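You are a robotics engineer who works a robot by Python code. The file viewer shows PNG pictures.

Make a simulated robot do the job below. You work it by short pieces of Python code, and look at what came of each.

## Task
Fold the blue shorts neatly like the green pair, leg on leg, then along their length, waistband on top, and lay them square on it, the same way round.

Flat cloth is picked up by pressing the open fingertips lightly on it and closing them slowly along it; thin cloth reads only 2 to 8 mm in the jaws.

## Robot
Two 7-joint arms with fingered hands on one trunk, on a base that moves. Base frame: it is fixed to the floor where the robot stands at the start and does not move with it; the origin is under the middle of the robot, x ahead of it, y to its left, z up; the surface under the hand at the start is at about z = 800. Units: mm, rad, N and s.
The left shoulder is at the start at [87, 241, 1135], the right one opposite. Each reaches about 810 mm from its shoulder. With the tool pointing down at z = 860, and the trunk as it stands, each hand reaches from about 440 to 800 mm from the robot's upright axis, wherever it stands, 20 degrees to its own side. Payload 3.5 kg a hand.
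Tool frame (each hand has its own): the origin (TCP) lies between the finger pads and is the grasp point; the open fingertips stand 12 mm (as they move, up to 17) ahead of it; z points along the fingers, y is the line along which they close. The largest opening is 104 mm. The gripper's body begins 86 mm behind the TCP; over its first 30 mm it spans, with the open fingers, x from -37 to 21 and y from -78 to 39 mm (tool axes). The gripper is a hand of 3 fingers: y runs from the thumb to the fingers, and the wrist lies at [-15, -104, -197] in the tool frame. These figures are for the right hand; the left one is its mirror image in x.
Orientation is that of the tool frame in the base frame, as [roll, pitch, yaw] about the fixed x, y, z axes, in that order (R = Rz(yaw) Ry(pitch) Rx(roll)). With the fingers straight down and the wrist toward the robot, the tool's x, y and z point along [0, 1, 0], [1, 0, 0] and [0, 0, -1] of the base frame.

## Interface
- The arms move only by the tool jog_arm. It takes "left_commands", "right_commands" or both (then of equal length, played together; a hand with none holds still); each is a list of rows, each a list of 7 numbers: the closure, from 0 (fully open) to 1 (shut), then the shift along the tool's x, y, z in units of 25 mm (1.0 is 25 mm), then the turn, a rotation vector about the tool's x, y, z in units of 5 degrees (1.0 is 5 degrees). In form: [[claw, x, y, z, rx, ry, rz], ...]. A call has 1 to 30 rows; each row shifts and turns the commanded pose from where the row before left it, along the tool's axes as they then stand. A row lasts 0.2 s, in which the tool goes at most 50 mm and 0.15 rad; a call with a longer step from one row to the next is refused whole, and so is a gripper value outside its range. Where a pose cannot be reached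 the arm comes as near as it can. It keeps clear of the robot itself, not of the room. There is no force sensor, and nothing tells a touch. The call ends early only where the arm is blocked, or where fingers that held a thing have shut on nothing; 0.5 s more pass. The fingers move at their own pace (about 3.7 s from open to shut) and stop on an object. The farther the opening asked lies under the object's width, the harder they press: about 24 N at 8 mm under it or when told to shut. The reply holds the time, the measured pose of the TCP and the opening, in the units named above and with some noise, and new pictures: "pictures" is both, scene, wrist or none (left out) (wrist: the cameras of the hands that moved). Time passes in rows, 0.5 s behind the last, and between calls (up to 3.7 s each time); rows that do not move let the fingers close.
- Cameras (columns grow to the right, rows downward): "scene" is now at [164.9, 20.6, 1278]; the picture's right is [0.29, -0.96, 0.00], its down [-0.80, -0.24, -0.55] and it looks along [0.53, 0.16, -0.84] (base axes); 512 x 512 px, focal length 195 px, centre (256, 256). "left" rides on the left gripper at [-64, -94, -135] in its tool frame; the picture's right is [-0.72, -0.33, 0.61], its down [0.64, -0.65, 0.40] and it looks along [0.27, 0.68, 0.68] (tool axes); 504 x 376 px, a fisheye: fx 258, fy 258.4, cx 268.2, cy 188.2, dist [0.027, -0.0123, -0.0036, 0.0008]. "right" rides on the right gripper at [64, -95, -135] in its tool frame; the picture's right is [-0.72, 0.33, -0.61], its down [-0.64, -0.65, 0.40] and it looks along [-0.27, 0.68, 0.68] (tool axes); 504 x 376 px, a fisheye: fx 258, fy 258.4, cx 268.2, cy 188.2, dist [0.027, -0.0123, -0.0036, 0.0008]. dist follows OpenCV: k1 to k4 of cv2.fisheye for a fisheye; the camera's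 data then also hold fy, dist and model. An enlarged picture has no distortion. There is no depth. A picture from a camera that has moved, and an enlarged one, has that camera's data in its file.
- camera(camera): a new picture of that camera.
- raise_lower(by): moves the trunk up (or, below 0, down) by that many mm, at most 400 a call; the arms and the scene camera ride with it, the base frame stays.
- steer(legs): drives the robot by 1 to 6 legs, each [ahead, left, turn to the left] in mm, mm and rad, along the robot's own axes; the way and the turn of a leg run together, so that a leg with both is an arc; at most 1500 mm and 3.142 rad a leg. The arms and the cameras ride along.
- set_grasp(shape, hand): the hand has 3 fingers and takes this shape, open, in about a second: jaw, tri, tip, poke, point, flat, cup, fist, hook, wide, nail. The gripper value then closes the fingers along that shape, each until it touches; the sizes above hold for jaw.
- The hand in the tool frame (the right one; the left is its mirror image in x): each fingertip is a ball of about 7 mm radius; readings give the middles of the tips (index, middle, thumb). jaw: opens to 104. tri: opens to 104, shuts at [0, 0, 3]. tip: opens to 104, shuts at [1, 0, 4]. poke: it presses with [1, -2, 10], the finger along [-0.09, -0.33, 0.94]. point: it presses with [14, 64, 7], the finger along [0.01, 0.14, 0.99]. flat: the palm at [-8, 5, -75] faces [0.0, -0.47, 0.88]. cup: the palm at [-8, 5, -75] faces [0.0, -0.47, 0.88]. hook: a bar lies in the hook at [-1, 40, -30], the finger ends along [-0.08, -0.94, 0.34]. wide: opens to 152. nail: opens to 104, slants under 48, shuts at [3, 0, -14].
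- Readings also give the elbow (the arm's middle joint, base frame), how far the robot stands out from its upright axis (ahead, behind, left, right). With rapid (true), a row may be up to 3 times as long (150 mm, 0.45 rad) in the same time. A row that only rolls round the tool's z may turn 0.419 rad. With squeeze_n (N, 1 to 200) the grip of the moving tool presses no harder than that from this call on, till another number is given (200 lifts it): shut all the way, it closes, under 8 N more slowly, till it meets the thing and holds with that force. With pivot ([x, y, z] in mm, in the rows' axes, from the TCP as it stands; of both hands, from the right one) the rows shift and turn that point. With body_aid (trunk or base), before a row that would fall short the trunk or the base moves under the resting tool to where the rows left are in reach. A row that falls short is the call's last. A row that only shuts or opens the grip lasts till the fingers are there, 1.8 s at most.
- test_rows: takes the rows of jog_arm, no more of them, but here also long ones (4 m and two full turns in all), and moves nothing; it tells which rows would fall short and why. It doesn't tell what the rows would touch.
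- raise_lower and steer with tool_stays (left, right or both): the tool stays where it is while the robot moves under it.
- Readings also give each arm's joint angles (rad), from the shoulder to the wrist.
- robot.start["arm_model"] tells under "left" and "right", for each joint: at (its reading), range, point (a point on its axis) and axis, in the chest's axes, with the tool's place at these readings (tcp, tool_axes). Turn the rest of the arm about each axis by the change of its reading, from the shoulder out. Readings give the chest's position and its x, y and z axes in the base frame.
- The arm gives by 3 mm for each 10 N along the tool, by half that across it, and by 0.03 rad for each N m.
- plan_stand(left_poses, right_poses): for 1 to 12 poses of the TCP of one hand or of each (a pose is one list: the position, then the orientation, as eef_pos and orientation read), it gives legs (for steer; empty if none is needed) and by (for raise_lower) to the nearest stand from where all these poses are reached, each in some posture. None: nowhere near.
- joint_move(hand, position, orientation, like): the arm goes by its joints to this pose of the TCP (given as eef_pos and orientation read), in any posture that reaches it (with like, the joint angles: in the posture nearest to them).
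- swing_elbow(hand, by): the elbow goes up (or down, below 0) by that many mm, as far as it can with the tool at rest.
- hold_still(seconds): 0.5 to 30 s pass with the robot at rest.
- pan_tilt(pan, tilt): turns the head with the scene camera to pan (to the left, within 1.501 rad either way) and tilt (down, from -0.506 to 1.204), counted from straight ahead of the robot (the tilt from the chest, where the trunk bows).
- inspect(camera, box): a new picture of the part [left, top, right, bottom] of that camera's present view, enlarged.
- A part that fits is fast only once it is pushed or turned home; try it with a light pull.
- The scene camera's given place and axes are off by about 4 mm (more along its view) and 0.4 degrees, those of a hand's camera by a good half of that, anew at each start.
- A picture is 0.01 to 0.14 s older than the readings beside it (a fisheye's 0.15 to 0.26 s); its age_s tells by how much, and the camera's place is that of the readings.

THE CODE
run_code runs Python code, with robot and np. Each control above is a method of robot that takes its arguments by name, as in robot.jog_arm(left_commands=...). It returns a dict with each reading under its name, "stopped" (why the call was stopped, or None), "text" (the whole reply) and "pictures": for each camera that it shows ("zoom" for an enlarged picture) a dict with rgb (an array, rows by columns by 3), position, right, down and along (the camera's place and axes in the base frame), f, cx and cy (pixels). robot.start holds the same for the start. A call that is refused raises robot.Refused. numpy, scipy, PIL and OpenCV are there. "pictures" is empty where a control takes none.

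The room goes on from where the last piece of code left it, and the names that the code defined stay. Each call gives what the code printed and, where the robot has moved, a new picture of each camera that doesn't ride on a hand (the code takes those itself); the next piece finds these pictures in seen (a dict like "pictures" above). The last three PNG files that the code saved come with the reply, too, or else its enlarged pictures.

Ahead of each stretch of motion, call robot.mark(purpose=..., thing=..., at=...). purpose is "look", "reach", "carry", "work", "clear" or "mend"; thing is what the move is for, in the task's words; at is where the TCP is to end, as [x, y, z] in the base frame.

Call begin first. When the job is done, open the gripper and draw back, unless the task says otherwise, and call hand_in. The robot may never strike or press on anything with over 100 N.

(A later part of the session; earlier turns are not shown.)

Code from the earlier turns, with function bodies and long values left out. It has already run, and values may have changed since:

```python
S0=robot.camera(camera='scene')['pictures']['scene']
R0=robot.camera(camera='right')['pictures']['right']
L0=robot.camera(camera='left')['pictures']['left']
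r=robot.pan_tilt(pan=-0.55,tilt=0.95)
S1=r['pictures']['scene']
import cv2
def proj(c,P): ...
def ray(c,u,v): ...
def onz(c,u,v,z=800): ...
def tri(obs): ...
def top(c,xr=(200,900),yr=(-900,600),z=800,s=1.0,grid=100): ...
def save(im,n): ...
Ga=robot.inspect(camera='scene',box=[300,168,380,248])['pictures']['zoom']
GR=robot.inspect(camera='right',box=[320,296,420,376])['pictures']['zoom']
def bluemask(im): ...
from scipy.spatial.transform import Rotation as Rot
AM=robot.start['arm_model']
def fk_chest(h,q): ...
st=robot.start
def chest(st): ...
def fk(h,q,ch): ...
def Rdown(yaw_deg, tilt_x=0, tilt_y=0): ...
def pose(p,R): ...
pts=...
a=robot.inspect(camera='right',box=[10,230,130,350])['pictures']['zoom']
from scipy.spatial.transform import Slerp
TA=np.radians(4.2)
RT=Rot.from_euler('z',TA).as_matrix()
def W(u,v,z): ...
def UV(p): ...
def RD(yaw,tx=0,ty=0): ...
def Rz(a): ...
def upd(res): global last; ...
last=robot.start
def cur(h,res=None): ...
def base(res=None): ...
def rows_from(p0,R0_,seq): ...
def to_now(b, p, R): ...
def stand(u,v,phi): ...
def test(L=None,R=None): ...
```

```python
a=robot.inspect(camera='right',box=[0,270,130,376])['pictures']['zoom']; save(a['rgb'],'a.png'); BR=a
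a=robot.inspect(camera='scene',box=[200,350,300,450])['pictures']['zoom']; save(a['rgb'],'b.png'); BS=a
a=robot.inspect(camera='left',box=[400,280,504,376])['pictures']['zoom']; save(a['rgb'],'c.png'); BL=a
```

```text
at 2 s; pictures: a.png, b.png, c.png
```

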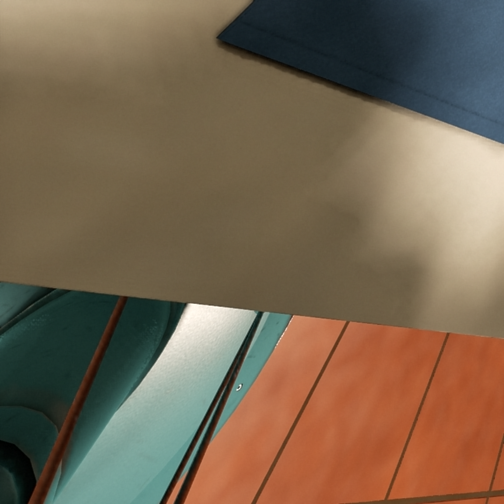

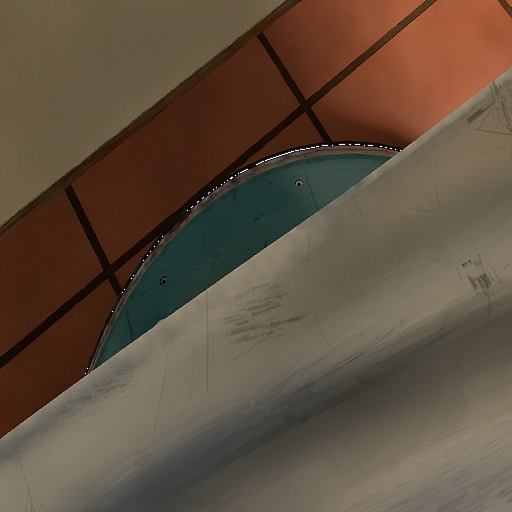

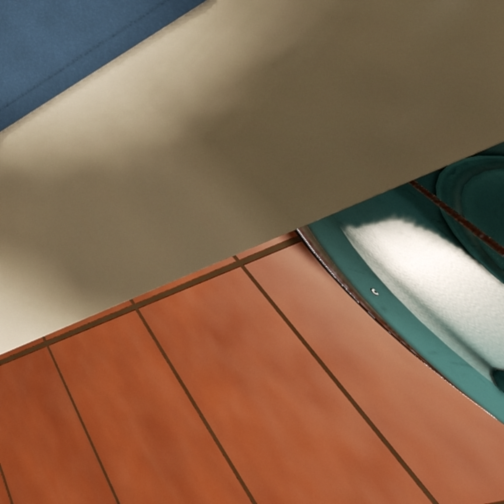

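```python
for z in (50,100,150,200,250,300):
    pts=[onz(BS,*p,z) for p in [(87,372),(125,285),(200,203),(300,150),(400,150)]]+[onz(BR,*p,z) for p in [(291,316),(250,395),(215,440)]]+[onz(BL,*p,z) for p in [(298,230),(380,325),(500,420)]]
    print(z,[int(np.hypot(p[0]+2,p[1])) for p in pts])
print([ (onz(S0,*p,z)).round() for p in [(205,368),(200,374),(218,374)] for z in (100,800)])
print('leg',[UV(onz(S0,*p,0)).round() for p in [(173.5,345),(176,336),(166,343)]])
print('leg r',[UV(onz(S0,*p,0)).round() for p in [(417,397),(416,405)]])
for (u,v,phi) in [(80,300,-45),(80,300,-60),(30,400,-45),(30,400,-30),(0,500,-45),(0,500,-30),(0,550,-60),(0,600,-45),(0,650,-60),(0,700,-60)]:
    b=stand(u,v,phi)
    L=[to_now(b,W(810,150,950),RD(-90,10)),to_now(b,W(810,240,830),RD(-90,25))]
    R=[to_now(b,W(388,250,950),RD(-90,10)),to_now(b,W(388,360,830),RD(-90,25))]
    t=test(L,R)['text']
    print(u,v,phi,' | '.join(x[:170] for x in t.split('\n') if 'fingertips' not in x))
```

```text
50 [245, 240, 231, 232, 239, 256, 287, 295, 228, 250, 266]
100 [238, 235, 228, 229, 235, 246, 270, 275, 229, 243, 252]
150 [232, 231, 225, 227, 230, 237, 255, 257, 231, 238, 240]
200 [226, 226, 222, 224, 226, 229, 240, 240, 233, 233, 229]
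250 [220, 222, 219, 221, 223, 223, 228, 224, 237, 231, 220]
300 [214, 217, 216, 218, 219, 218, 216, 210, 241, 229, 212]
[array([155., 298., 100.]), array([161., 133., 800.]), array([123., 311., 100.]), array([148., 138., 800.]), array([150., 222., 100.]), array([159., 102., 800.])]
leg [array([250., 538.,   0.]), array([301., 546.,   0.]), array([250., 587.,   0.])]
leg r [array([ 297., -840.,    0.]), array([ 260., -827.,    0.])]
80 300 -45 right hand would fall short: row 1, 2 (row 1: joint 2 at its end (1 is at the shoulder); short by 74.0 mm and 0.175 rad; no clear posture reaches the last pose from here;
80 300 -60 right hand would fall short: row 1, 2 (row 1: joint 2 at its end (1 is at the shoulder); short by 140.0 mm and 0.175 rad; no clear posture reaches the last pose from here
30 400 -45 left hand would fall short: row 1, 2 (row 1: the arm is stretched; short by 42.0 mm and 0.105 rad; the last pose is in reach with the trunk moved by -100.0 mm; with body_ | right hand would fall short: row 1, 2 (row 1: joint 2, 6 at its end (1 is at the shoulder); short by 4.0 mm and 0.0 rad; no clear posture reaches the last pose from here;
30 400 -30 left hand would fall short: row 1, 2 (row 1: the arm is stretched; short by 95.0 mm and 0.244 rad; no clear posture reaches the last pose from here; it does with the base
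0 500 -45 left hand would fall short: row 1, 2 (row 1: the arm is stretched; short by 110.0 mm and 0.209 rad; no clear posture reaches the last pose from here; it does with the bas
0 500 -30 left hand would fall short: row 1, 2 (row 1: the arm is stretched; short by 169.0 mm and 0.349 rad; no clear posture reaches the last pose from here; it does with the bas
0 550 -60 left hand would fall short: row 1, 2 (row 1: the arm is stretched; short by 93.0 mm and 0.122 rad; no clear posture reaches the last pose from here; it does with the base | right hand would fall short: row 1, 2 (row 1: joint 2 at its end (1 is at the shoulder); short by 23.0 mm and 0.035 rad; no clear posture reaches the last pose from here;
0 600 -45 left hand would fall short: row 1, 2 (row 1: the arm is stretched; short by 167.0 mm and 0.279 rad; no clear posture reaches the last pose from here; it does with the bas
0 650 -60 left hand would fall short: row 1, 2 (row 1: the arm is stretched; short by 147.0 mm and 0.175 rad; no clear posture reaches the last pose from here; it does with the bas | right hand would fall short: row 2 (row 2: joint 2 at its end (1 is at the shoulder); short by 102.0 mm and 0.175 rad; the last pose is in reach with the trunk moved by -
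0 700 -60 left hand would fall short: row 1, 2 (row 1: the arm is stretched; short by 178.0 mm and 0.192 rad; no clear posture reaches the last pose from here; it does with the bas | right hand would fall short: row 2 (row 2: joint 2 at its end (1 is at the shoulder); short by 18.0 mm and 0.035 rad; the last pose is in reach with the trunk moved by -5
at 2 s; pictures: scene
```

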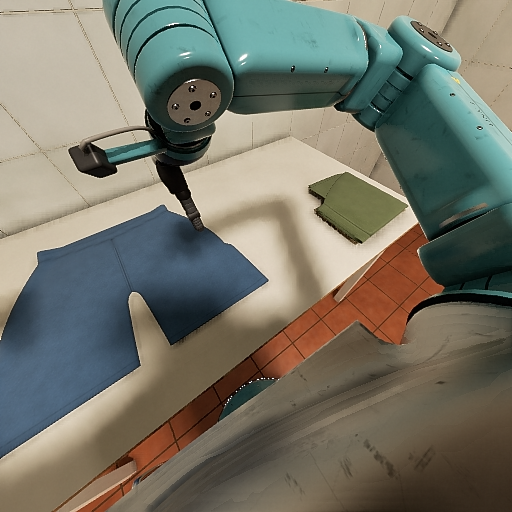

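```python
CH0=chest(robot.start); B0=base(robot.start)
def chest_at(b,ch=None,b0=None):
    ch=ch or CH0; b0=B0 if b0 is None else b0
    Q=Rz(b[2]-b0[2]); return Q@(ch[0]-np.array([b0[0],b0[1],0]))+np.array([b[0],b[1],0]),Q@ch[1]
def rodr(a,t):
    K=np.array([[0,-a[2],a[1]],[a[2],0,-a[0]],[-a[1],a[0],0]]); return np.eye(3)+np.sin(t)*K+(1-np.cos(t))*K@K
MM={h:dict(a=np.array(AM[h]['axis'])/np.linalg.norm(AM[h]['axis'],axis=1)[:,None],p=np.array(AM[h]['point']),q=np.array(AM[h]['at']),lo=np.array(AM[h]['range'])[:,0],hi=np.array(AM[h]['range'])[:,1],T=np.array(AM[h]['tool_axes']).T,t=np.array(AM[h]['tcp'])) for h in AM}
def fkc(h,q):
    m=MM[h];R=np.eye(3);t=np.zeros(3);P=np.zeros((7,3));A=np.zeros((7,3))
    for i in range(7):
        P[i]=R@m['p'][i]+t;A[i]=R@m['a'][i];Ri=rodr(m['a'][i],q[i]-m['q'][i]);t=R@(m['p'][i]-Ri@m['p'][i])+t;R=R@Ri
    return R@m['t']+t,R@m['T'],P,A
def ik(h,p,R,ch,q0=None,n=60,marg=0.06):
    m=MM[h];pc=ch[1].T@(p-ch[0]);Rc=ch[1].T@R;q=(m['q'] if q0 is None else np.array(q0)).copy()
    lo=m['lo']+marg;hi=m['hi']-marg;lo[3]=0.3;mid=(lo+hi)/2;half=(hi-lo)/2
    for it in range(n):
        pp,RR,P,A=fkc(h,q);e=np.r_[(pc-pp)/200,Rot.from_matrix(Rc@RR.T).as_rotvec()]
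        J=np.vstack([np.cross(A,pp-P).T/200,A.T]);free=np.ones(7,bool)
        g=-0.25*((q-mid)/half)**5*(it<n-12)
        for _ in range(3):
            Jf=J*free;Ji=Jf.T@np.linalg.inv(Jf@Jf.T+2e-3*np.eye(6));dq=Ji@e+((np.eye(7)-Ji@Jf)@g)*free
            bad=((q<=lo+1e-6)&(dq<0))|((q>=hi-1e-6)&(dq>0))
            if not bad.any():break
            free&=~bad
        s=np.abs(dq).max()
        if s>0.3:dq*=0.3/s
        q=np.clip(q+dq,lo,hi)
    pp,RR,P,A=fkc(h,q);e=np.r_[(pc-pp),200*Rot.from_matrix(Rc@RR.T).as_rotvec()]
    return q,np.linalg.norm(e),np.minimum(q-m['lo'],m['hi']-q).min(),P@ch[1].T+ch[0]
def show(h,b,p,R):
    q,e,mg,P=ik(h,p,R,chest_at(b)); return f"e{e:3.0f} m{mg:.2f} q4 {q[3]:.1f}"
print('release')
for (u,v,phi) in [(80,250,-15),(80,300,-15),(80,250,-30),(80,300,-30),(80,360,-30),(80,300,-45),(80,360,-45)]:
    b=stand(u,v,phi)
    print(u,v,phi,'L',[show('left',b,W(810,240,830),RD(-90,tx,ty)) for tx,ty in((0,0),(25,0),(25,15),(25,-15))],'R+',[show('right',b,W(388,360,830),RD(90,tx)) for tx in(0,-20)],'R-',show('right',b,W(388,360,830),RD(-90)))
print('grasp')
for (u,v,phi) in [(80,-150,-15),(80,-100,-30),(80,0,-30),(80,50,-30),(80,0,-45),(80,100,-45),(80,150,-45)]:
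    b=stand(u,v,phi)
    print(u,v,phi,'L',show('left',b,W(810,-95,810),RD(-90)),'R+',show('right',b,W(388,-205,810),RD(90)),'R-',show('right',b,W(388,-205,810),RD(-90)))
print(RD(-90,0,15).round(2))
```

```text
release
80 250 -15 L ['e 23 m0.27 q4 0.3', 'e 36 m0.27 q4 0.3', 'e  4 m0.27 q4 0.3', 'e 68 m0.27 q4 0.3'] R+ ['e  0 m0.31 q4 1.8', 'e  0 m0.52 q4 1.9'] R- e103 m0.06 q4 1.5
80 300 -15 L ['e 31 m0.27 q4 0.3', 'e 48 m0.27 q4 0.3', 'e 17 m0.27 q4 0.3', 'e 79 m0.27 q4 0.3'] R+ ['e  0 m0.48 q4 1.9', 'e  0 m0.54 q4 2.0'] R- e 80 m0.06 q4 1.5
80 250 -30 L ['e  0 m0.70 q4 0.7', 'e  0 m0.47 q4 0.5', 'e  0 m0.75 q4 1.1', 'e 28 m0.27 q4 0.3'] R+ ['e  4 m0.06 q4 1.5', 'e  0 m0.07 q4 1.6'] R- e138 m0.06 q4 1.7
80 300 -30 L ['e  0 m0.59 q4 0.6', 'e  7 m0.27 q4 0.3', 'e  0 m0.75 q4 0.9', 'e 38 m0.27 q4 0.3'] R+ ['e  0 m0.20 q4 1.7', 'e  0 m0.19 q4 1.7'] R- e108 m0.06 q4 1.7
80 360 -30 L ['e  2 m0.27 q4 0.3', 'e 23 m0.27 q4 0.3', 'e  0 m0.58 q4 0.6', 'e 52 m0.27 q4 0.3'] R+ ['e  0 m0.38 q4 1.8', 'e  0 m0.37 q4 1.8'] R- e 73 m0.06 q4 1.7
80 300 -45 L ['e  0 m0.81 q4 1.1', 'e  0 m0.62 q4 1.0', 'e  0 m0.77 q4 1.3', 'e  4 m0.27 q4 0.3'] R+ ['e 66 m0.06 q4 1.5', 'e  0 m0.10 q4 1.4'] R- e146 m0.06 q4 1.7
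80 360 -45 L ['e  0 m0.81 q4 1.0', 'e  0 m0.62 q4 0.8', 'e  0 m0.75 q4 1.2', 'e 16 m0.27 q4 0.3'] R+ ['e  0 m0.09 q4 1.5', 'e  0 m0.25 q4 1.5'] R- e110 m0.06 q4 1.8
grasp
80 -150 -15 L e 20 m0.27 q4 0.3 R+ e  0 m0.42 q4 2.1 R- e 57 m0.06 q4 1.5
80 -100 -30 L e  0 m0.68 q4 0.7 R+ e  0 m0.64 q4 1.9 R- e 23 m0.06 q4 1.6
80 0 -30 L e  0 m0.28 q4 0.3 R+ e  0 m0.65 q4 1.9 R- e 10 m0.06 q4 1.8
80 50 -30 L e 10 m0.27 q4 0.3 R+ e  0 m0.70 q4 1.8 R- e  0 m0.06 q4 1.9
80 0 -45 L e  0 m0.83 q4 1.0 R+ e  0 m0.55 q4 1.5 R- e  0 m0.07 q4 1.6
80 100 -45 L e  0 m0.70 q4 0.7 R+ e  0 m0.62 q4 1.4 R- e  0 m0.21 q4 1.7
80 150 -45 L e  0 m0.29 q4 0.3 R+ e  0 m0.55 q4 1.3 R- e  0 m0.23 q4 1.7
[[ 0.96  0.07  0.26]
 [ 0.07 -1.    0.02]
 [ 0.26  0.   -0.97]]
at 2 s; pictures: none, as the robot has not moved
```

```python
def leg_to(b,b0=None):
    n=base() if b0 is None else b0; th=(b[2]-n[2]+np.pi)%(2*np.pi)-np.pi
    d=Rz(-n[2])[:2,:2]@(b[:2]-n[:2])
    if abs(th)>1e-4:
        M=np.array([[np.sin(th),-(1-np.cos(th))],[1-np.cos(th),np.sin(th)]])/th; d=np.linalg.solve(M,d)
    return [float(d[0]),float(d[1]),float(th)]
def brief(res=None):
    res=res or last
    print('t',res['t'],'stopped',res['stopped'],'base uv',UV([*base(res)[:2],0])[:2].round(1),round(np.degrees(base(res)[2]-TA),1),'chest',res['chest position'],res['chest axes'][0])
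    for h in ('left','right'):
        p,R=cur(h,res); Rt=RT.T@R
        print(' ',h,'uvz',UV(p).round(1),'y',Rt[:,1].round(3),'z',Rt[:,2].round(3),'w',res[h+'_grip_width'],'tips',res[h+'_fingertips'],'q',res[h+'_joint angles'])
b1=stand(80,10,-36)
print(leg_to(b1))
robot.mark(purpose='reach',thing='right side seam of the blue shorts',at=[float(x) for x in W(385,-205,810)])
r=upd(robot.steer(legs=[leg_to(b1)])); brief(); print(r['text'][:200])
r=upd(robot.pan_tilt(pan=0.62,tilt=0.95)); S2=r['pictures']['scene']
```

```text
[74.70187665271945, 38.73438544007025, -0.5590147021341969]
t 3.6 stopped None base uv [80.8  9.1] -36.3 chest [137.4, -19.6, 1139.3] [0.8317, -0.5227, -0.1869]
  left uvz [ 594.6   -8.7 1070.5] y [ 0.805 -0.593  0.002] z [ 0.001 -0.001 -1.   ] w 103.7 tips [[-5.7, 58.2, 3.0], [11.2, 59.1, 4.3], [-0.2, -59.6, 2.0]] q [1.47, 1.213, -0.665, 2.358, 1.367, -1.772, 0.984]
  right uvz [ 408.8 -330.3 1052.1] y [ 0.805 -0.593 -0.   ] z [-0.  0. -1.] w 103.5 tips [[5.6, 58.1, 3.7], [-11.4, 58.6, 4.3], [0.0, -58.9, 2.3]] q [2.002, 0.541, -1.41, 2.135, 1.251, -1.707, 1.545]
t: 3.6
left_eef_pos: [593.6, 34.9, 1070.5]
left_orientation: [3.14, 0.0, 1.009]
left_grip_width: 103.7
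left_shape: jaw
left_fingertips: [[-5.7, 58.2, 3.0], [11.2, 59.1, 4.3], [-0.2, -59.6, 2.0]]
left_
at 5 s; pictures: scene
```

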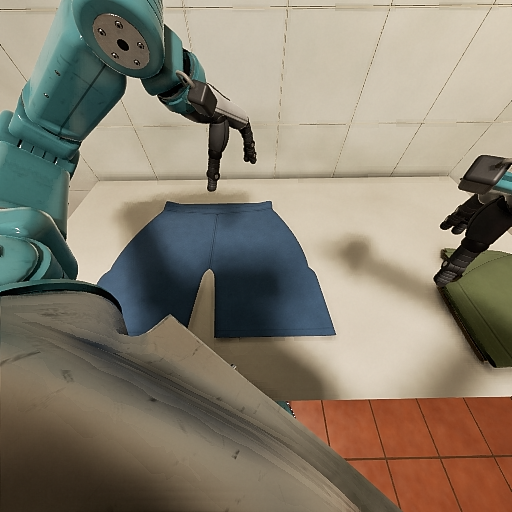

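```python
def topuv(c,ur,vr,z,s=1.0,grid=50):
    c2=dict(c)
    for k in ('position','right','down','along'): c2[k]=RT.T@c[k]
    return top(c2,ur,vr,z,s,grid)
def ouv(c,x,y,z=805): return UV(onz(c,x,y,z))
def cam(n): return robot.camera(camera=n)['pictures'][n]
def zoom(n,box): return robot.inspect(camera=n,box=[int(x) for x in box])['pictures']['zoom']
R1=cam('right');L1=cam('left')
save(np.hstack([L1['rgb'],R1['rgb']]),'a.png')
from scipy.interpolate import PchipInterpolator, CubicSpline
def path(keys,n,ease=True,ts=None):
    # keys: list of (p,R,c); returns n poses after the first key
    P=np.array([k[0] for k in keys]);Rs=Rot.from_matrix([k[1] for k in keys]);C=np.array([k[2] for k in keys],float)
    if ts is None:
        d=np.linalg.norm(np.diff(P,axis=0),axis=1)+1e-3; ts=np.r_[0,np.cumsum(d)]
    ts=np.array(ts,float);ts/=ts[-1]
    t=np.arange(1,n+1)/n
    if ease: t=0.45*t+0.55*(3*t**2-2*t**3)
    t=np.clip(t,0,1)
    pp=PchipInterpolator(ts,P)(t);rr=Slerp(ts,Rs)(t).as_matrix();cc=np.interp(t,ts,C)
    return list(zip(pp,rr,cc))
CMD={h:(*cur(h),0.0) for h in('left','right')}
def sync(h,c=None): CMD[h]=(*cur(h),CMD[h][2] if c is None else c)
def mk(L,R):
    kw={}
    if L: kw['left_commands']=rows_from(*CMD['left'][:2],L)
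    if R: kw['right_commands']=rows_from(*CMD['right'][:2],R)
    return kw
def chk(L=None,R=None):
    kw=mk(L,R)
    for k,v in kw.items():
        a=np.array(v);print(k,len(a),'max step',(np.linalg.norm(a[:,1:4],axis=1).max()*25).round(1),'deg',(np.linalg.norm(a[:,4:],axis=1).max()*5).round(1))
    t=robot.test_rows(**kw)['text'];print('\n'.join(x for x in t.split('\n') if 'fingertips' not in x))
def go(L=None,R=None,**kw):
    res=upd(robot.jog_arm(**mk(L,R),**kw))
    if L: CMD['left']=L[-1]
    if R: CMD['right']=R[-1]
    brief()
    for h in CMD: print('  err',h,(UV(cur(h)[0]-CMD[h][0])).round(1),np.degrees(UV(Rot.from_matrix(cur(h)[1]@CMD[h][1].T).as_rotvec())).round(1))
    extra=[x for x in res['text'].split('\n') if not any(x.startswith(k) for k in ('t:','left_','right_','trunk','robot x','stands','chest','head'))]
    if extra: print(extra)
    return res
CP=0.5
La=path([CMD['left'],(W(790,-92,910),RD(-88),0.45),(W(805,-95,850),RD(-90),CP)],22,ts=[0,0.8,1])
Ra=path([CMD['right'],(W(385,-215,910),RD(80),0.45),(W(385,-208,850),RD(90),CP)],22,ts=[0,0.8,1])
chk(La,Ra)
chk(La+[(W(805,-95,808),RD(-90),CP),(W(805,-65,808),RD(-90),CP)],Ra+[(W(385,-208,808),RD(90),CP),(W(385,-178,808),RD(90),CP)])
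```

```text
left_commands 22 max step 19.5 deg 3.7
right_commands 22 max step 13.9 deg 8.4
every row is in reach
left_commands 24 max step 42.0 deg 3.7
right_commands 24 max step 42.0 deg 8.4
every row is in reach
at 5 s; pictures: scene, a.png
```

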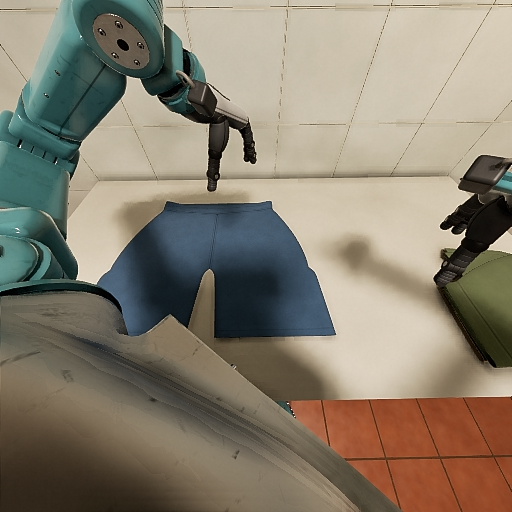

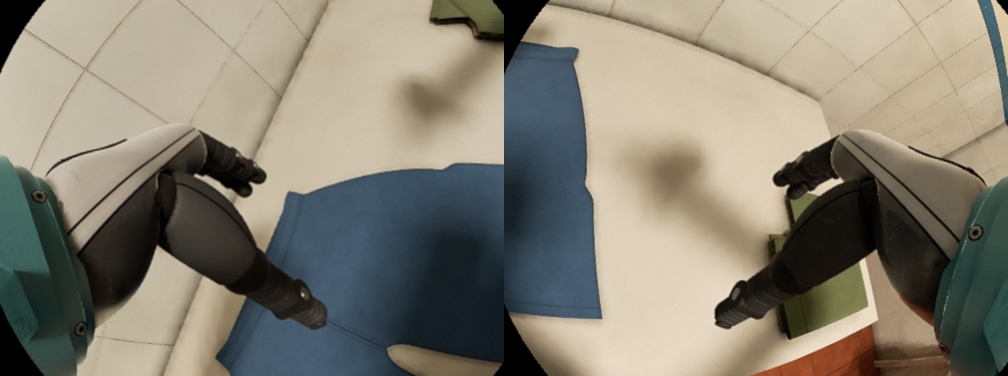

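```python
GL1=zoom('left',[410,0,504,70]); GR1=zoom('right',[250,180,400,350]); GS2=zoom('scene',[400,240,512,380])
robot.mark(purpose='reach',thing='waist and hem corners of the blue shorts',at=[float(x) for x in W(385,-208,850)])
r=go(La,Ra,pictures='wrist')
L2=cam('left');R2=cam('right')
save(cv2.resize(np.hstack([L2['rgb'],R2['rgb']]),None,fx=1.5,fy=1.5,interpolation=cv2.INTER_CUBIC),'a.png')
save(np.hstack([topuv(L2,(700,900),(-220,-20),805,3,20),topuv(R2,(300,500),(-320,-120),805,3,20)]),'b.png')
```

```text
t 10.3 stopped None base uv [81.   9.1] -36.4 chest [137.8, -19.8, 1138.8] [0.8314, -0.5231, -0.1875]
  left uvz [804.9 -94.6 849.4] y [ 0.002 -1.    -0.006] z [-0.002  0.006 -1.   ] w 52.6 tips [[-5.2, 32.7, 3.4], [10.5, 33.8, 4.2], [-0.5, -33.8, 2.7]] q [1.278, 0.674, -0.771, 0.853, 1.501, -1.285, -0.988]
  right uvz [ 384.7 -208.1  850.2] y [ 0.002  1.    -0.   ] z [-0.002 -0.    -1.   ] w 52.8 tips [[6.6, 33.2, 4.1], [-10.4, 33.6, 4.1], [0.1, -33.4, 3.0]] q [1.436, 0.419, -1.468, 1.791, 1.785, -1.194, -0.942]
  err left [-0.1  0.4 -0.6] [0.3 0.1 0.1]
  err right [-0.3 -0.1  0.2] [-0.   0.1 -0.1]
["left joints allow a turn about the tool's z of: [0.175, -2.793]", "right joints allow a turn about the tool's z of: [3.142, -2.443]"]
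at 10 s; pictures: scene, a.png, b.png
```

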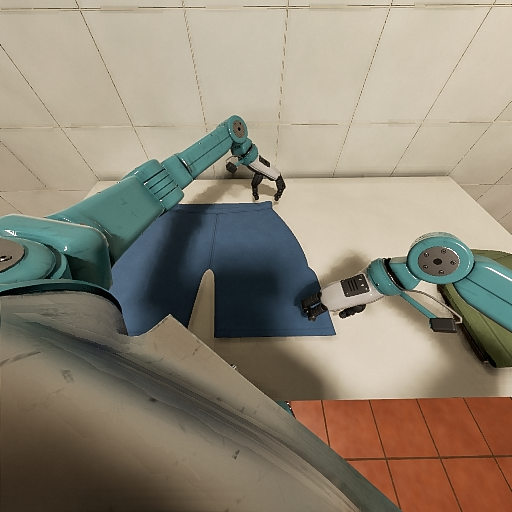

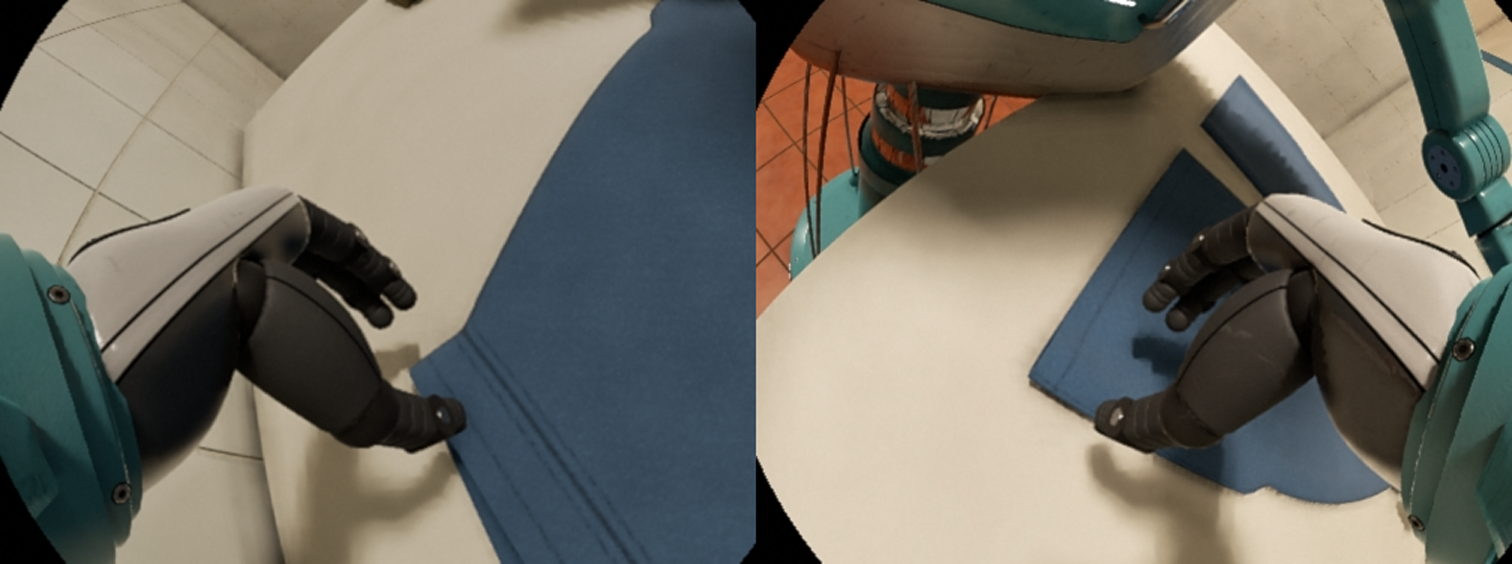

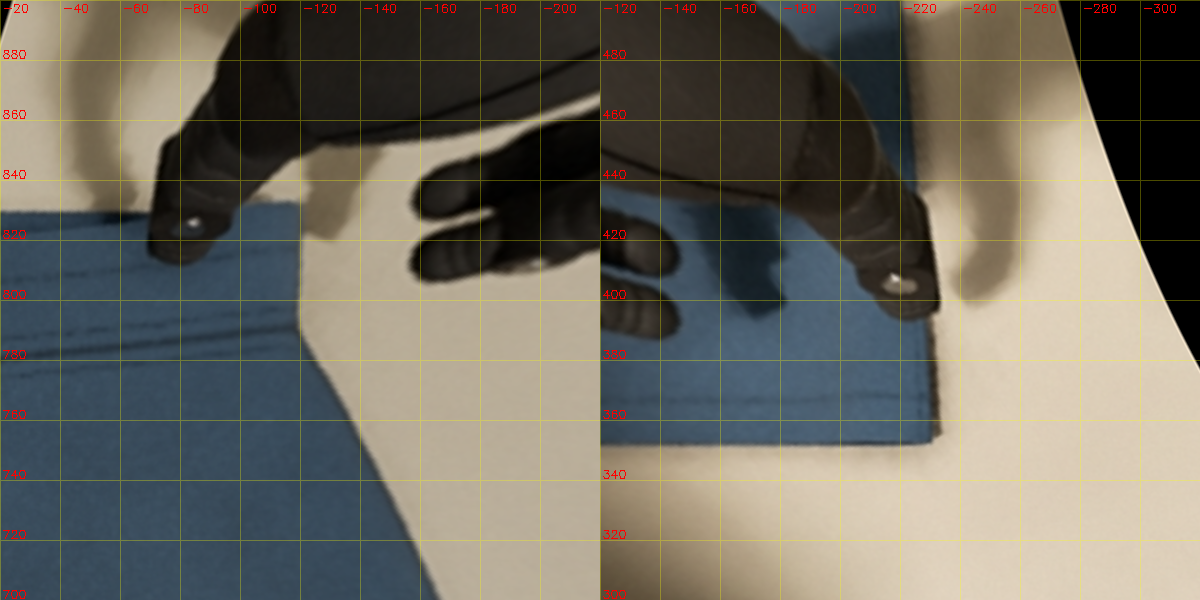

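```python
ZL=zoom('left',[230,170,380,320]);ZR=zoom('right',[160,170,310,320])
save(np.hstack([ZL['rgb'],ZR['rgb']]),'a.png')
ZS=zoom('scene',[225,150,310,235]); save(ZS['rgb'],'b.png')
def patch(c,u,v,z,h=25,s=4): return topuv(c,(u-h,u+h),(v-h,v+h),z,s,0)
rowsim=[]
for z in (800,805,810,815):
    rowsim.append(np.hstack([cv2.circle(patch(c,u,v,z),(100,100),2,(255,0,0),-1) for (u,v,cs) in ((830,-118,(L0,L1,R0,L2)),(353,-231,(R0,R1,R2))) for c in cs]))
save(np.vstack(rowsim),'c.png')
```

```text
at 10 s; pictures: a.png, b.png, c.png
```

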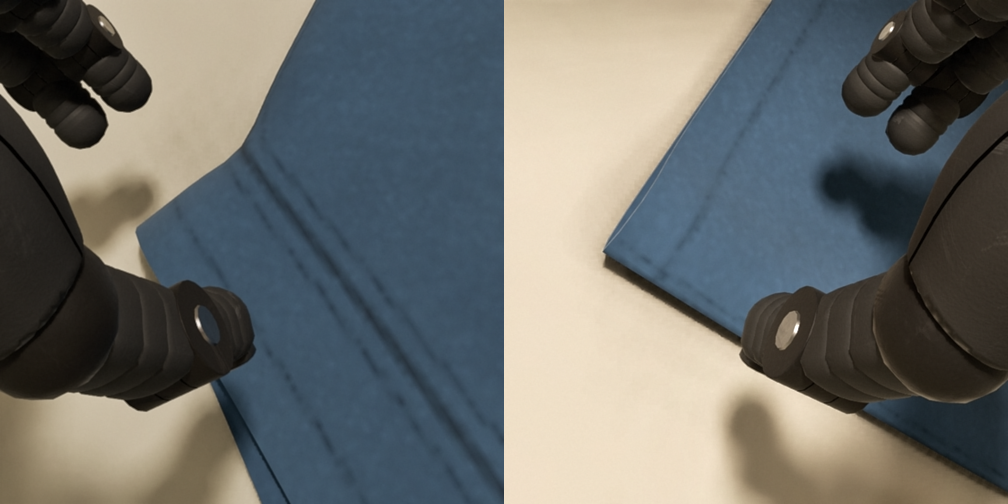

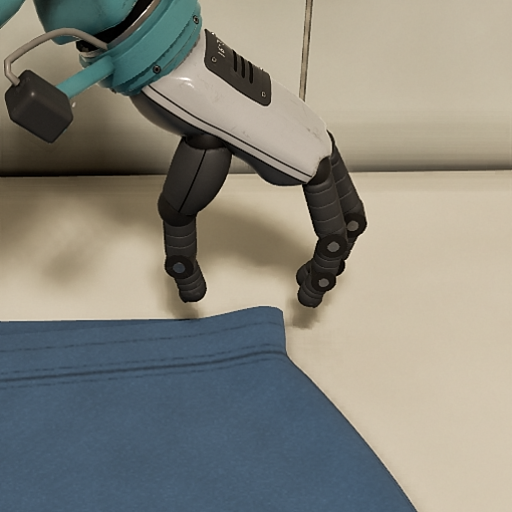

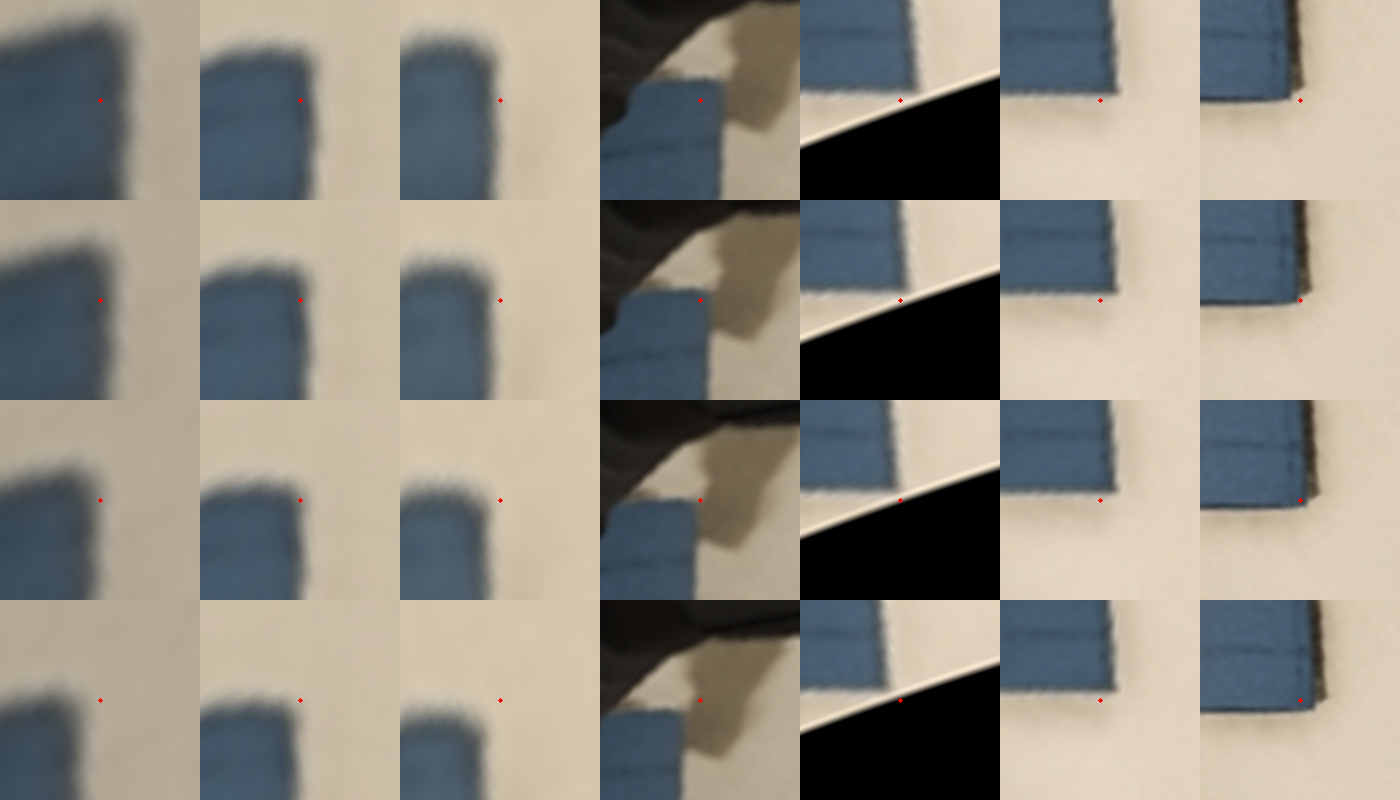

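```python
robot.mark(purpose='reach',thing='waist and hem corners of the blue shorts',at=[float(x) for x in W(385,-208,809.5)])
RRg=RD(90,2); print((RT.T@RRg)[:,1])
if (RT.T@RRg)[2,1]<0: RRg=RD(90,-2)
L=path([CMD['left'],(W(802,-96,809.5),RD(-90),CP)],7)
R=path([CMD['right'],(W(384,-208,810),RRg,CP)],7)
r=go(L,R)
ZL=zoom('left',[200,150,380,330]);ZR=zoom('right',[160,150,340,330])
save(np.hstack([ZL['rgb'],ZR['rgb']]),'a.png')
save(np.hstack([zoom('scene',[225,160,310,245])['rgb'],zoom('scene',[285,275,370,360])['rgb']]),'b.png')
```

```text
[-7.46846081e-18  9.99390827e-01 -3.48994967e-02]
t 12.2 stopped None base uv [81.   9.1] -36.4 chest [136.7, -19.6, 1139.4] [0.8317, -0.5231, -0.1861]
  left uvz [801.9 -96.4 813.3] y [ 0.002 -1.    -0.009] z [ 0.002  0.009 -1.   ] w 52.8 tips [[-5.2, 32.7, 3.4], [10.5, 33.8, 4.2], [0.1, -35.0, 3.1]] q [1.227, 0.639, -0.764, 0.796, 1.494, -1.227, -1.047]
  right uvz [ 383.7 -208.1  812.7] y [0.002 0.999 0.034] z [ 0.     0.034 -0.999] w 53.0 tips [[6.6, 33.2, 4.1], [-11.2, 33.1, 3.6], [-0.1, -35.2, 3.1]] q [1.361, 0.422, -1.501, 1.733, 1.77, -1.14, -1.037]
  err left [-0.1 -0.4  3.8] [ 0.5 -0.1  0.1]
  err right [-0.3 -0.1  2.7] [-0.1  0.  -0.1]
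["left joints allow a turn about the tool's z of: [0.175, -2.618]", "right joints allow a turn about the tool's z of: [2.269, -2.443]"]
at 12 s; pictures: scene, a.png, b.png
```

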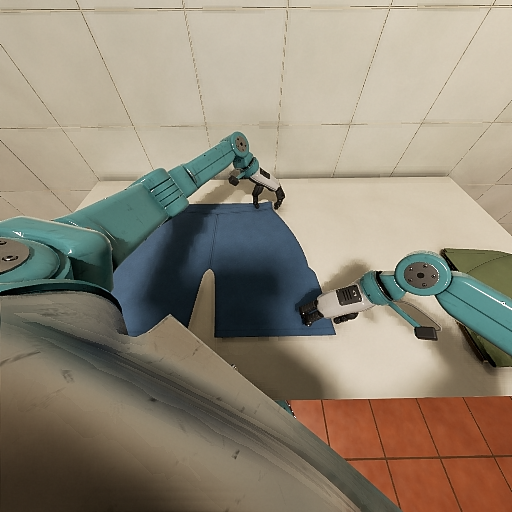

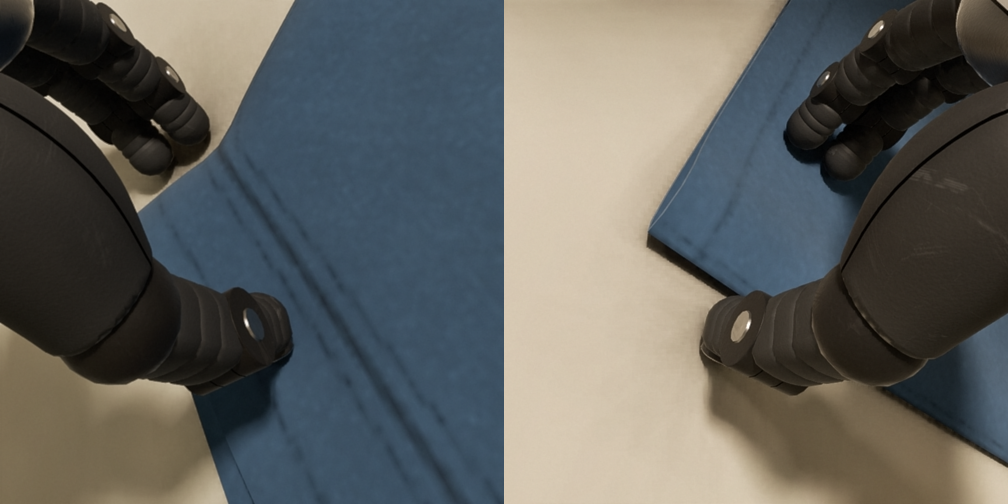

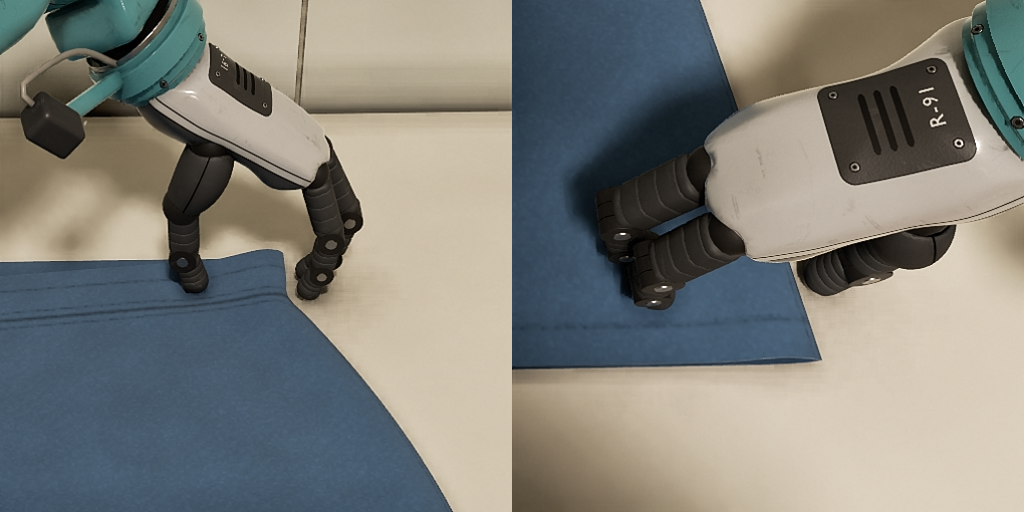

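```python
robot.mark(purpose='reach',thing='pinch the side seam of the blue shorts',at=[float(x) for x in W(384,-184,810)])
def lin(h,p,R,c,n): return path([CMD[h],(p,R,c)],n,ease=False,ts=[0,1])
L=lin('left',W(802,-82,810.3),RD(-90),0.78,7)
R=lin('right',W(384,-194,810.2),RRg,0.78,7)
r=go(L,R)
def look(bl=[200,150,380,330],br=[160,150,340,330],s1=[225,160,310,245],s2=[275,275,360,360]):
    save(np.hstack([zoom('left',bl)['rgb'],zoom('right',br)['rgb']]),'a.png')
    if s1: save(np.hstack([zoom('scene',s1)['rgb'],zoom('scene',s2)['rgb']]),'b.png')
look()
```

```text
t 14.1 stopped None base uv [81.   9.1] -36.4 chest [136.9, -19.7, 1139.3] [0.8316, -0.5231, -0.1865]
  left uvz [802.  -83.3 812.3] y [ 0.002 -1.    -0.   ] z [-0.  0. -1.] w 16.7 tips [[-5.7, 11.7, 4.1], [11.1, 17.1, 4.2], [-1.4, -8.6, 1.5]] q [1.216, 0.689, -0.803, 0.833, 1.557, -1.211, -1.056]
  right uvz [ 384.1 -193.1  812.8] y [0.002 0.999 0.039] z [ 0.     0.039 -0.999] w 22.0 tips [[5.9, 18.4, 3.8], [-11.1, 17.7, 4.4], [0.1, -17.9, 2.9]] q [1.358, 0.394, -1.506, 1.744, 1.752, -1.124, -1.0]
  err left [-0.  -1.3  2. ] [0.  0.  0.1]
  err right [0.1 0.9 2.6] [ 0.2 -0.  -0.1]
["left joints allow a turn about the tool's z of: [0.175, -2.793]", "right joints allow a turn about the tool's z of: [2.269, -2.443]"]
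at 14 s; pictures: scene, a.png, b.png
```

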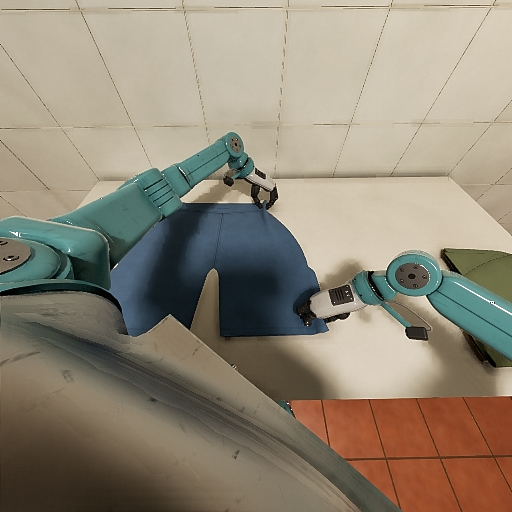

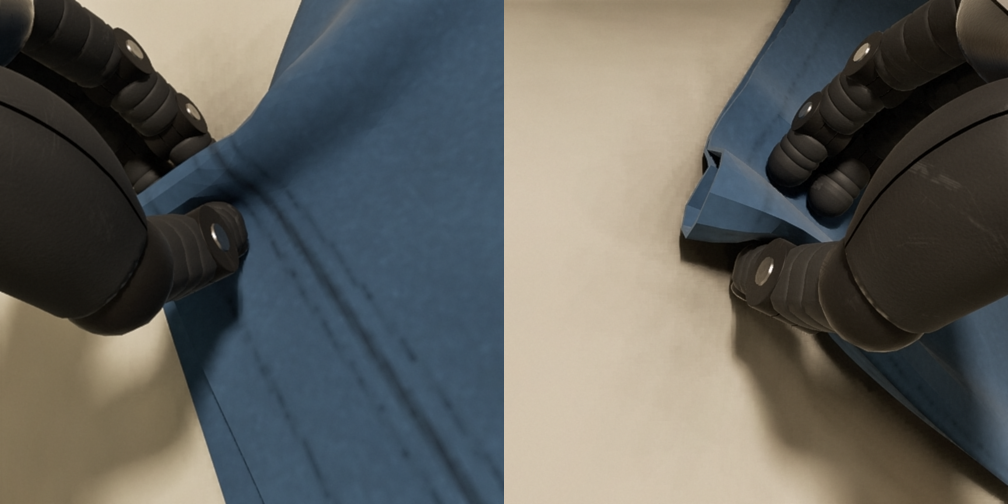

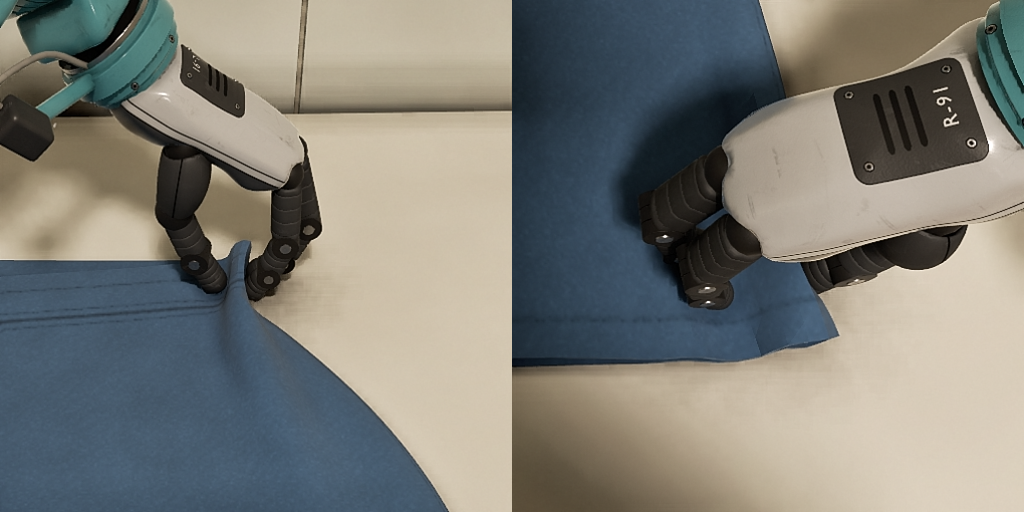

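```python
L=lin('left',W(802,-78,810.8),RD(-90),1.0,5); L+= [L[-1]]*1
R=lin('right',W(384,-187,810.4),RRg,1.0,5); R+=[R[-1]]*1
r=go(L,R)
look(bl=[200,170,340,310],br=[200,170,340,310])
```

```text
t 16.1 stopped None base uv [81.   9.1] -36.4 chest [137.1, -19.8, 1139.2] [0.8316, -0.5231, -0.1867]
  left uvz [801.5 -79.7 813.2] y [ 0.002 -1.     0.002] z [ 0.002 -0.002 -1.   ] w 8.0 tips [[-7.5, 10.0, 4.0], [10.7, 10.2, 2.6], [-0.5, -6.8, 0.7]] q [1.208, 0.702, -0.799, 0.85, 1.56, -1.213, -1.052]
  right uvz [ 383.8 -186.9  812.5] y [0.002 0.999 0.039] z [ 0.     0.039 -0.999] w 7.2 tips [[5.6, 9.0, 3.0], [-10.0, 8.9, 1.7], [0.1, -3.9, -0.8]] q [1.356, 0.384, -1.51, 1.751, 1.742, -1.117, -0.983]
  err left [-0.5 -1.7  2.4] [-0.1 -0.1  0.1]
  err right [-0.2  0.1  2.1] [ 0.2 -0.  -0.1]
["left joints allow a turn about the tool's z of: [0.175, -2.793]", "right joints allow a turn about the tool's z of: [2.269, -2.443]"]
at 16 s; pictures: scene, a.png, b.png
```

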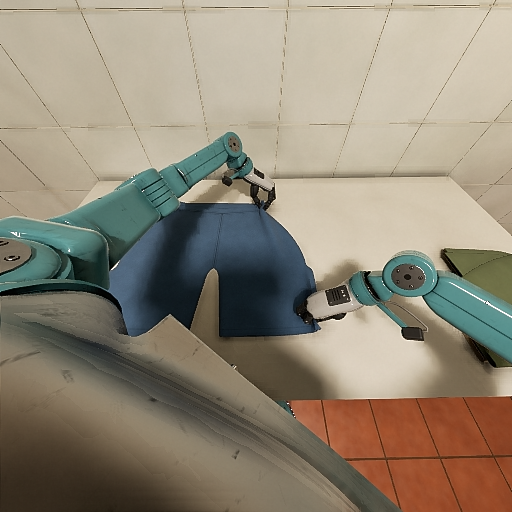

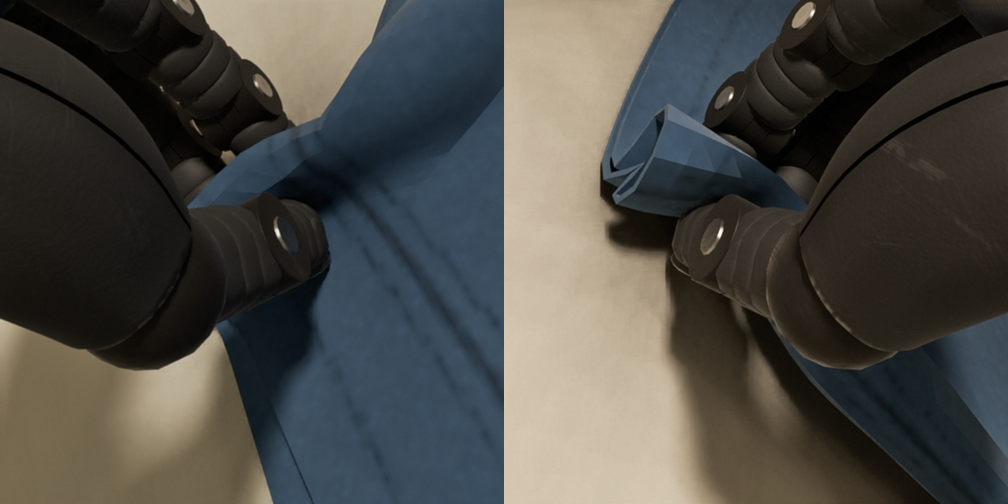

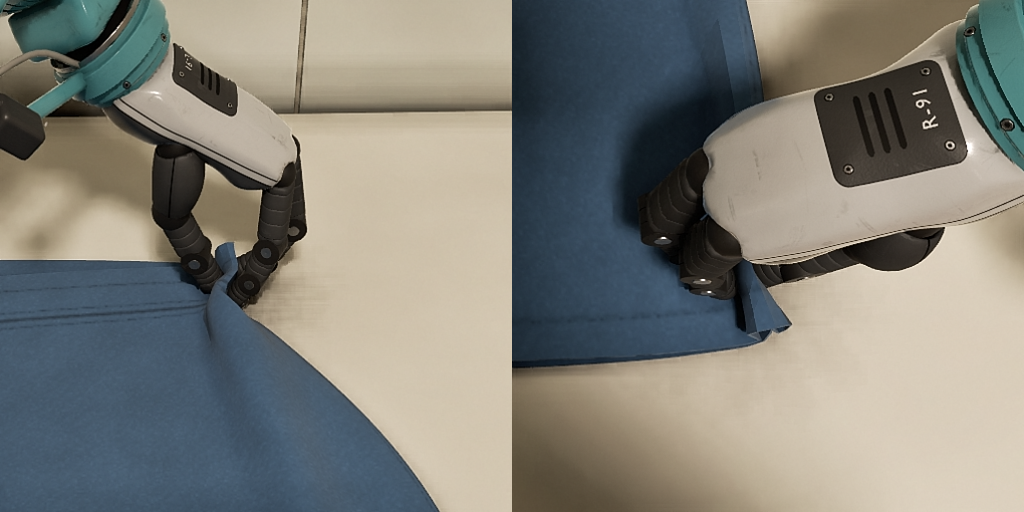

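```python
S3=zoom('scene',[90,170,350,360])
save(np.hstack([topuv(S2,(300,900),(-260,440),805,1),topuv(S3,(300,900),(-260,440),805,1)]),'a.png')
for (v,phi) in [(230,-36),(250,-36),(250,-32),(280,-36),(300,-36)]:
    b=stand(80,v,phi)
    print(v,phi,'L',[show('left',b,W(802,214,825),RD(-90,tx)) for tx in(0,25)],'R',[show('right',b,W(384,vv,825),RD(90,tx)) for vv in (332,370) for tx in(0,-25)])
    L=[to_now(b,W(802,190,880),RD(-90,10)),to_now(b,W(802,214,825),RD(-90,25)),to_now(b,W(802,260,860),RD(-90,25))]
    R=[to_now(b,W(384,155,975),RD(90,0)),to_now(b,W(384,332,825),RD(90,-25)),to_now(b,W(384,380,860),RD(90,-25))]
    print('   ',' | '.join(x[:260] for x in test(L,R)['text'].split('\n') if 'fingertips' not in x))
print((RT.T@RD(90,-25))[:,2],(RT.T@RD(-90,25))[:,2])
```

```text
230 -36 L ['e  0 m0.75 q4 1.0', 'e  0 m0.62 q4 0.9'] R ['e 47 m0.06 q4 1.5', 'e  0 m0.11 q4 1.5', 'e 80 m0.06 q4 1.5', 'e  0 m0.09 q4 1.4']
    every row is in reach
250 -36 L ['e  0 m0.76 q4 1.0', 'e  0 m0.61 q4 0.8'] R ['e 12 m0.06 q4 1.5', 'e  0 m0.13 q4 1.6', 'e 59 m0.06 q4 1.5', 'e  0 m0.10 q4 1.5']
    every row is in reach
250 -32 L ['e  0 m0.74 q4 0.9', 'e  0 m0.59 q4 0.6'] R ['e  0 m0.10 q4 1.6', 'e  0 m0.17 q4 1.6', 'e 42 m0.06 q4 1.5', 'e  0 m0.08 q4 1.6']
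    every row is in reach
280 -36 L ['e  0 m0.77 q4 0.9', 'e  0 m0.61 q4 0.7'] R ['e  0 m0.12 q4 1.6', 'e  0 m0.20 q4 1.6', 'e 30 m0.06 q4 1.5', 'e  0 m0.12 q4 1.5']
    every row is in reach
300 -36 L ['e  0 m0.78 q4 0.9', 'e  0 m0.55 q4 0.6'] R ['e  0 m0.18 q4 1.6', 'e  0 m0.26 q4 1.6', 'e  0 m0.07 q4 1.5', 'e  0 m0.16 q4 1.6']
    every row is in reach
[ 2.38181696e-18  4.22618262e-01 -9.06307787e-01] [-7.45421057e-17  4.22618262e-01 -9.06307787e-01]
at 17 s; pictures: scene, a.png
```

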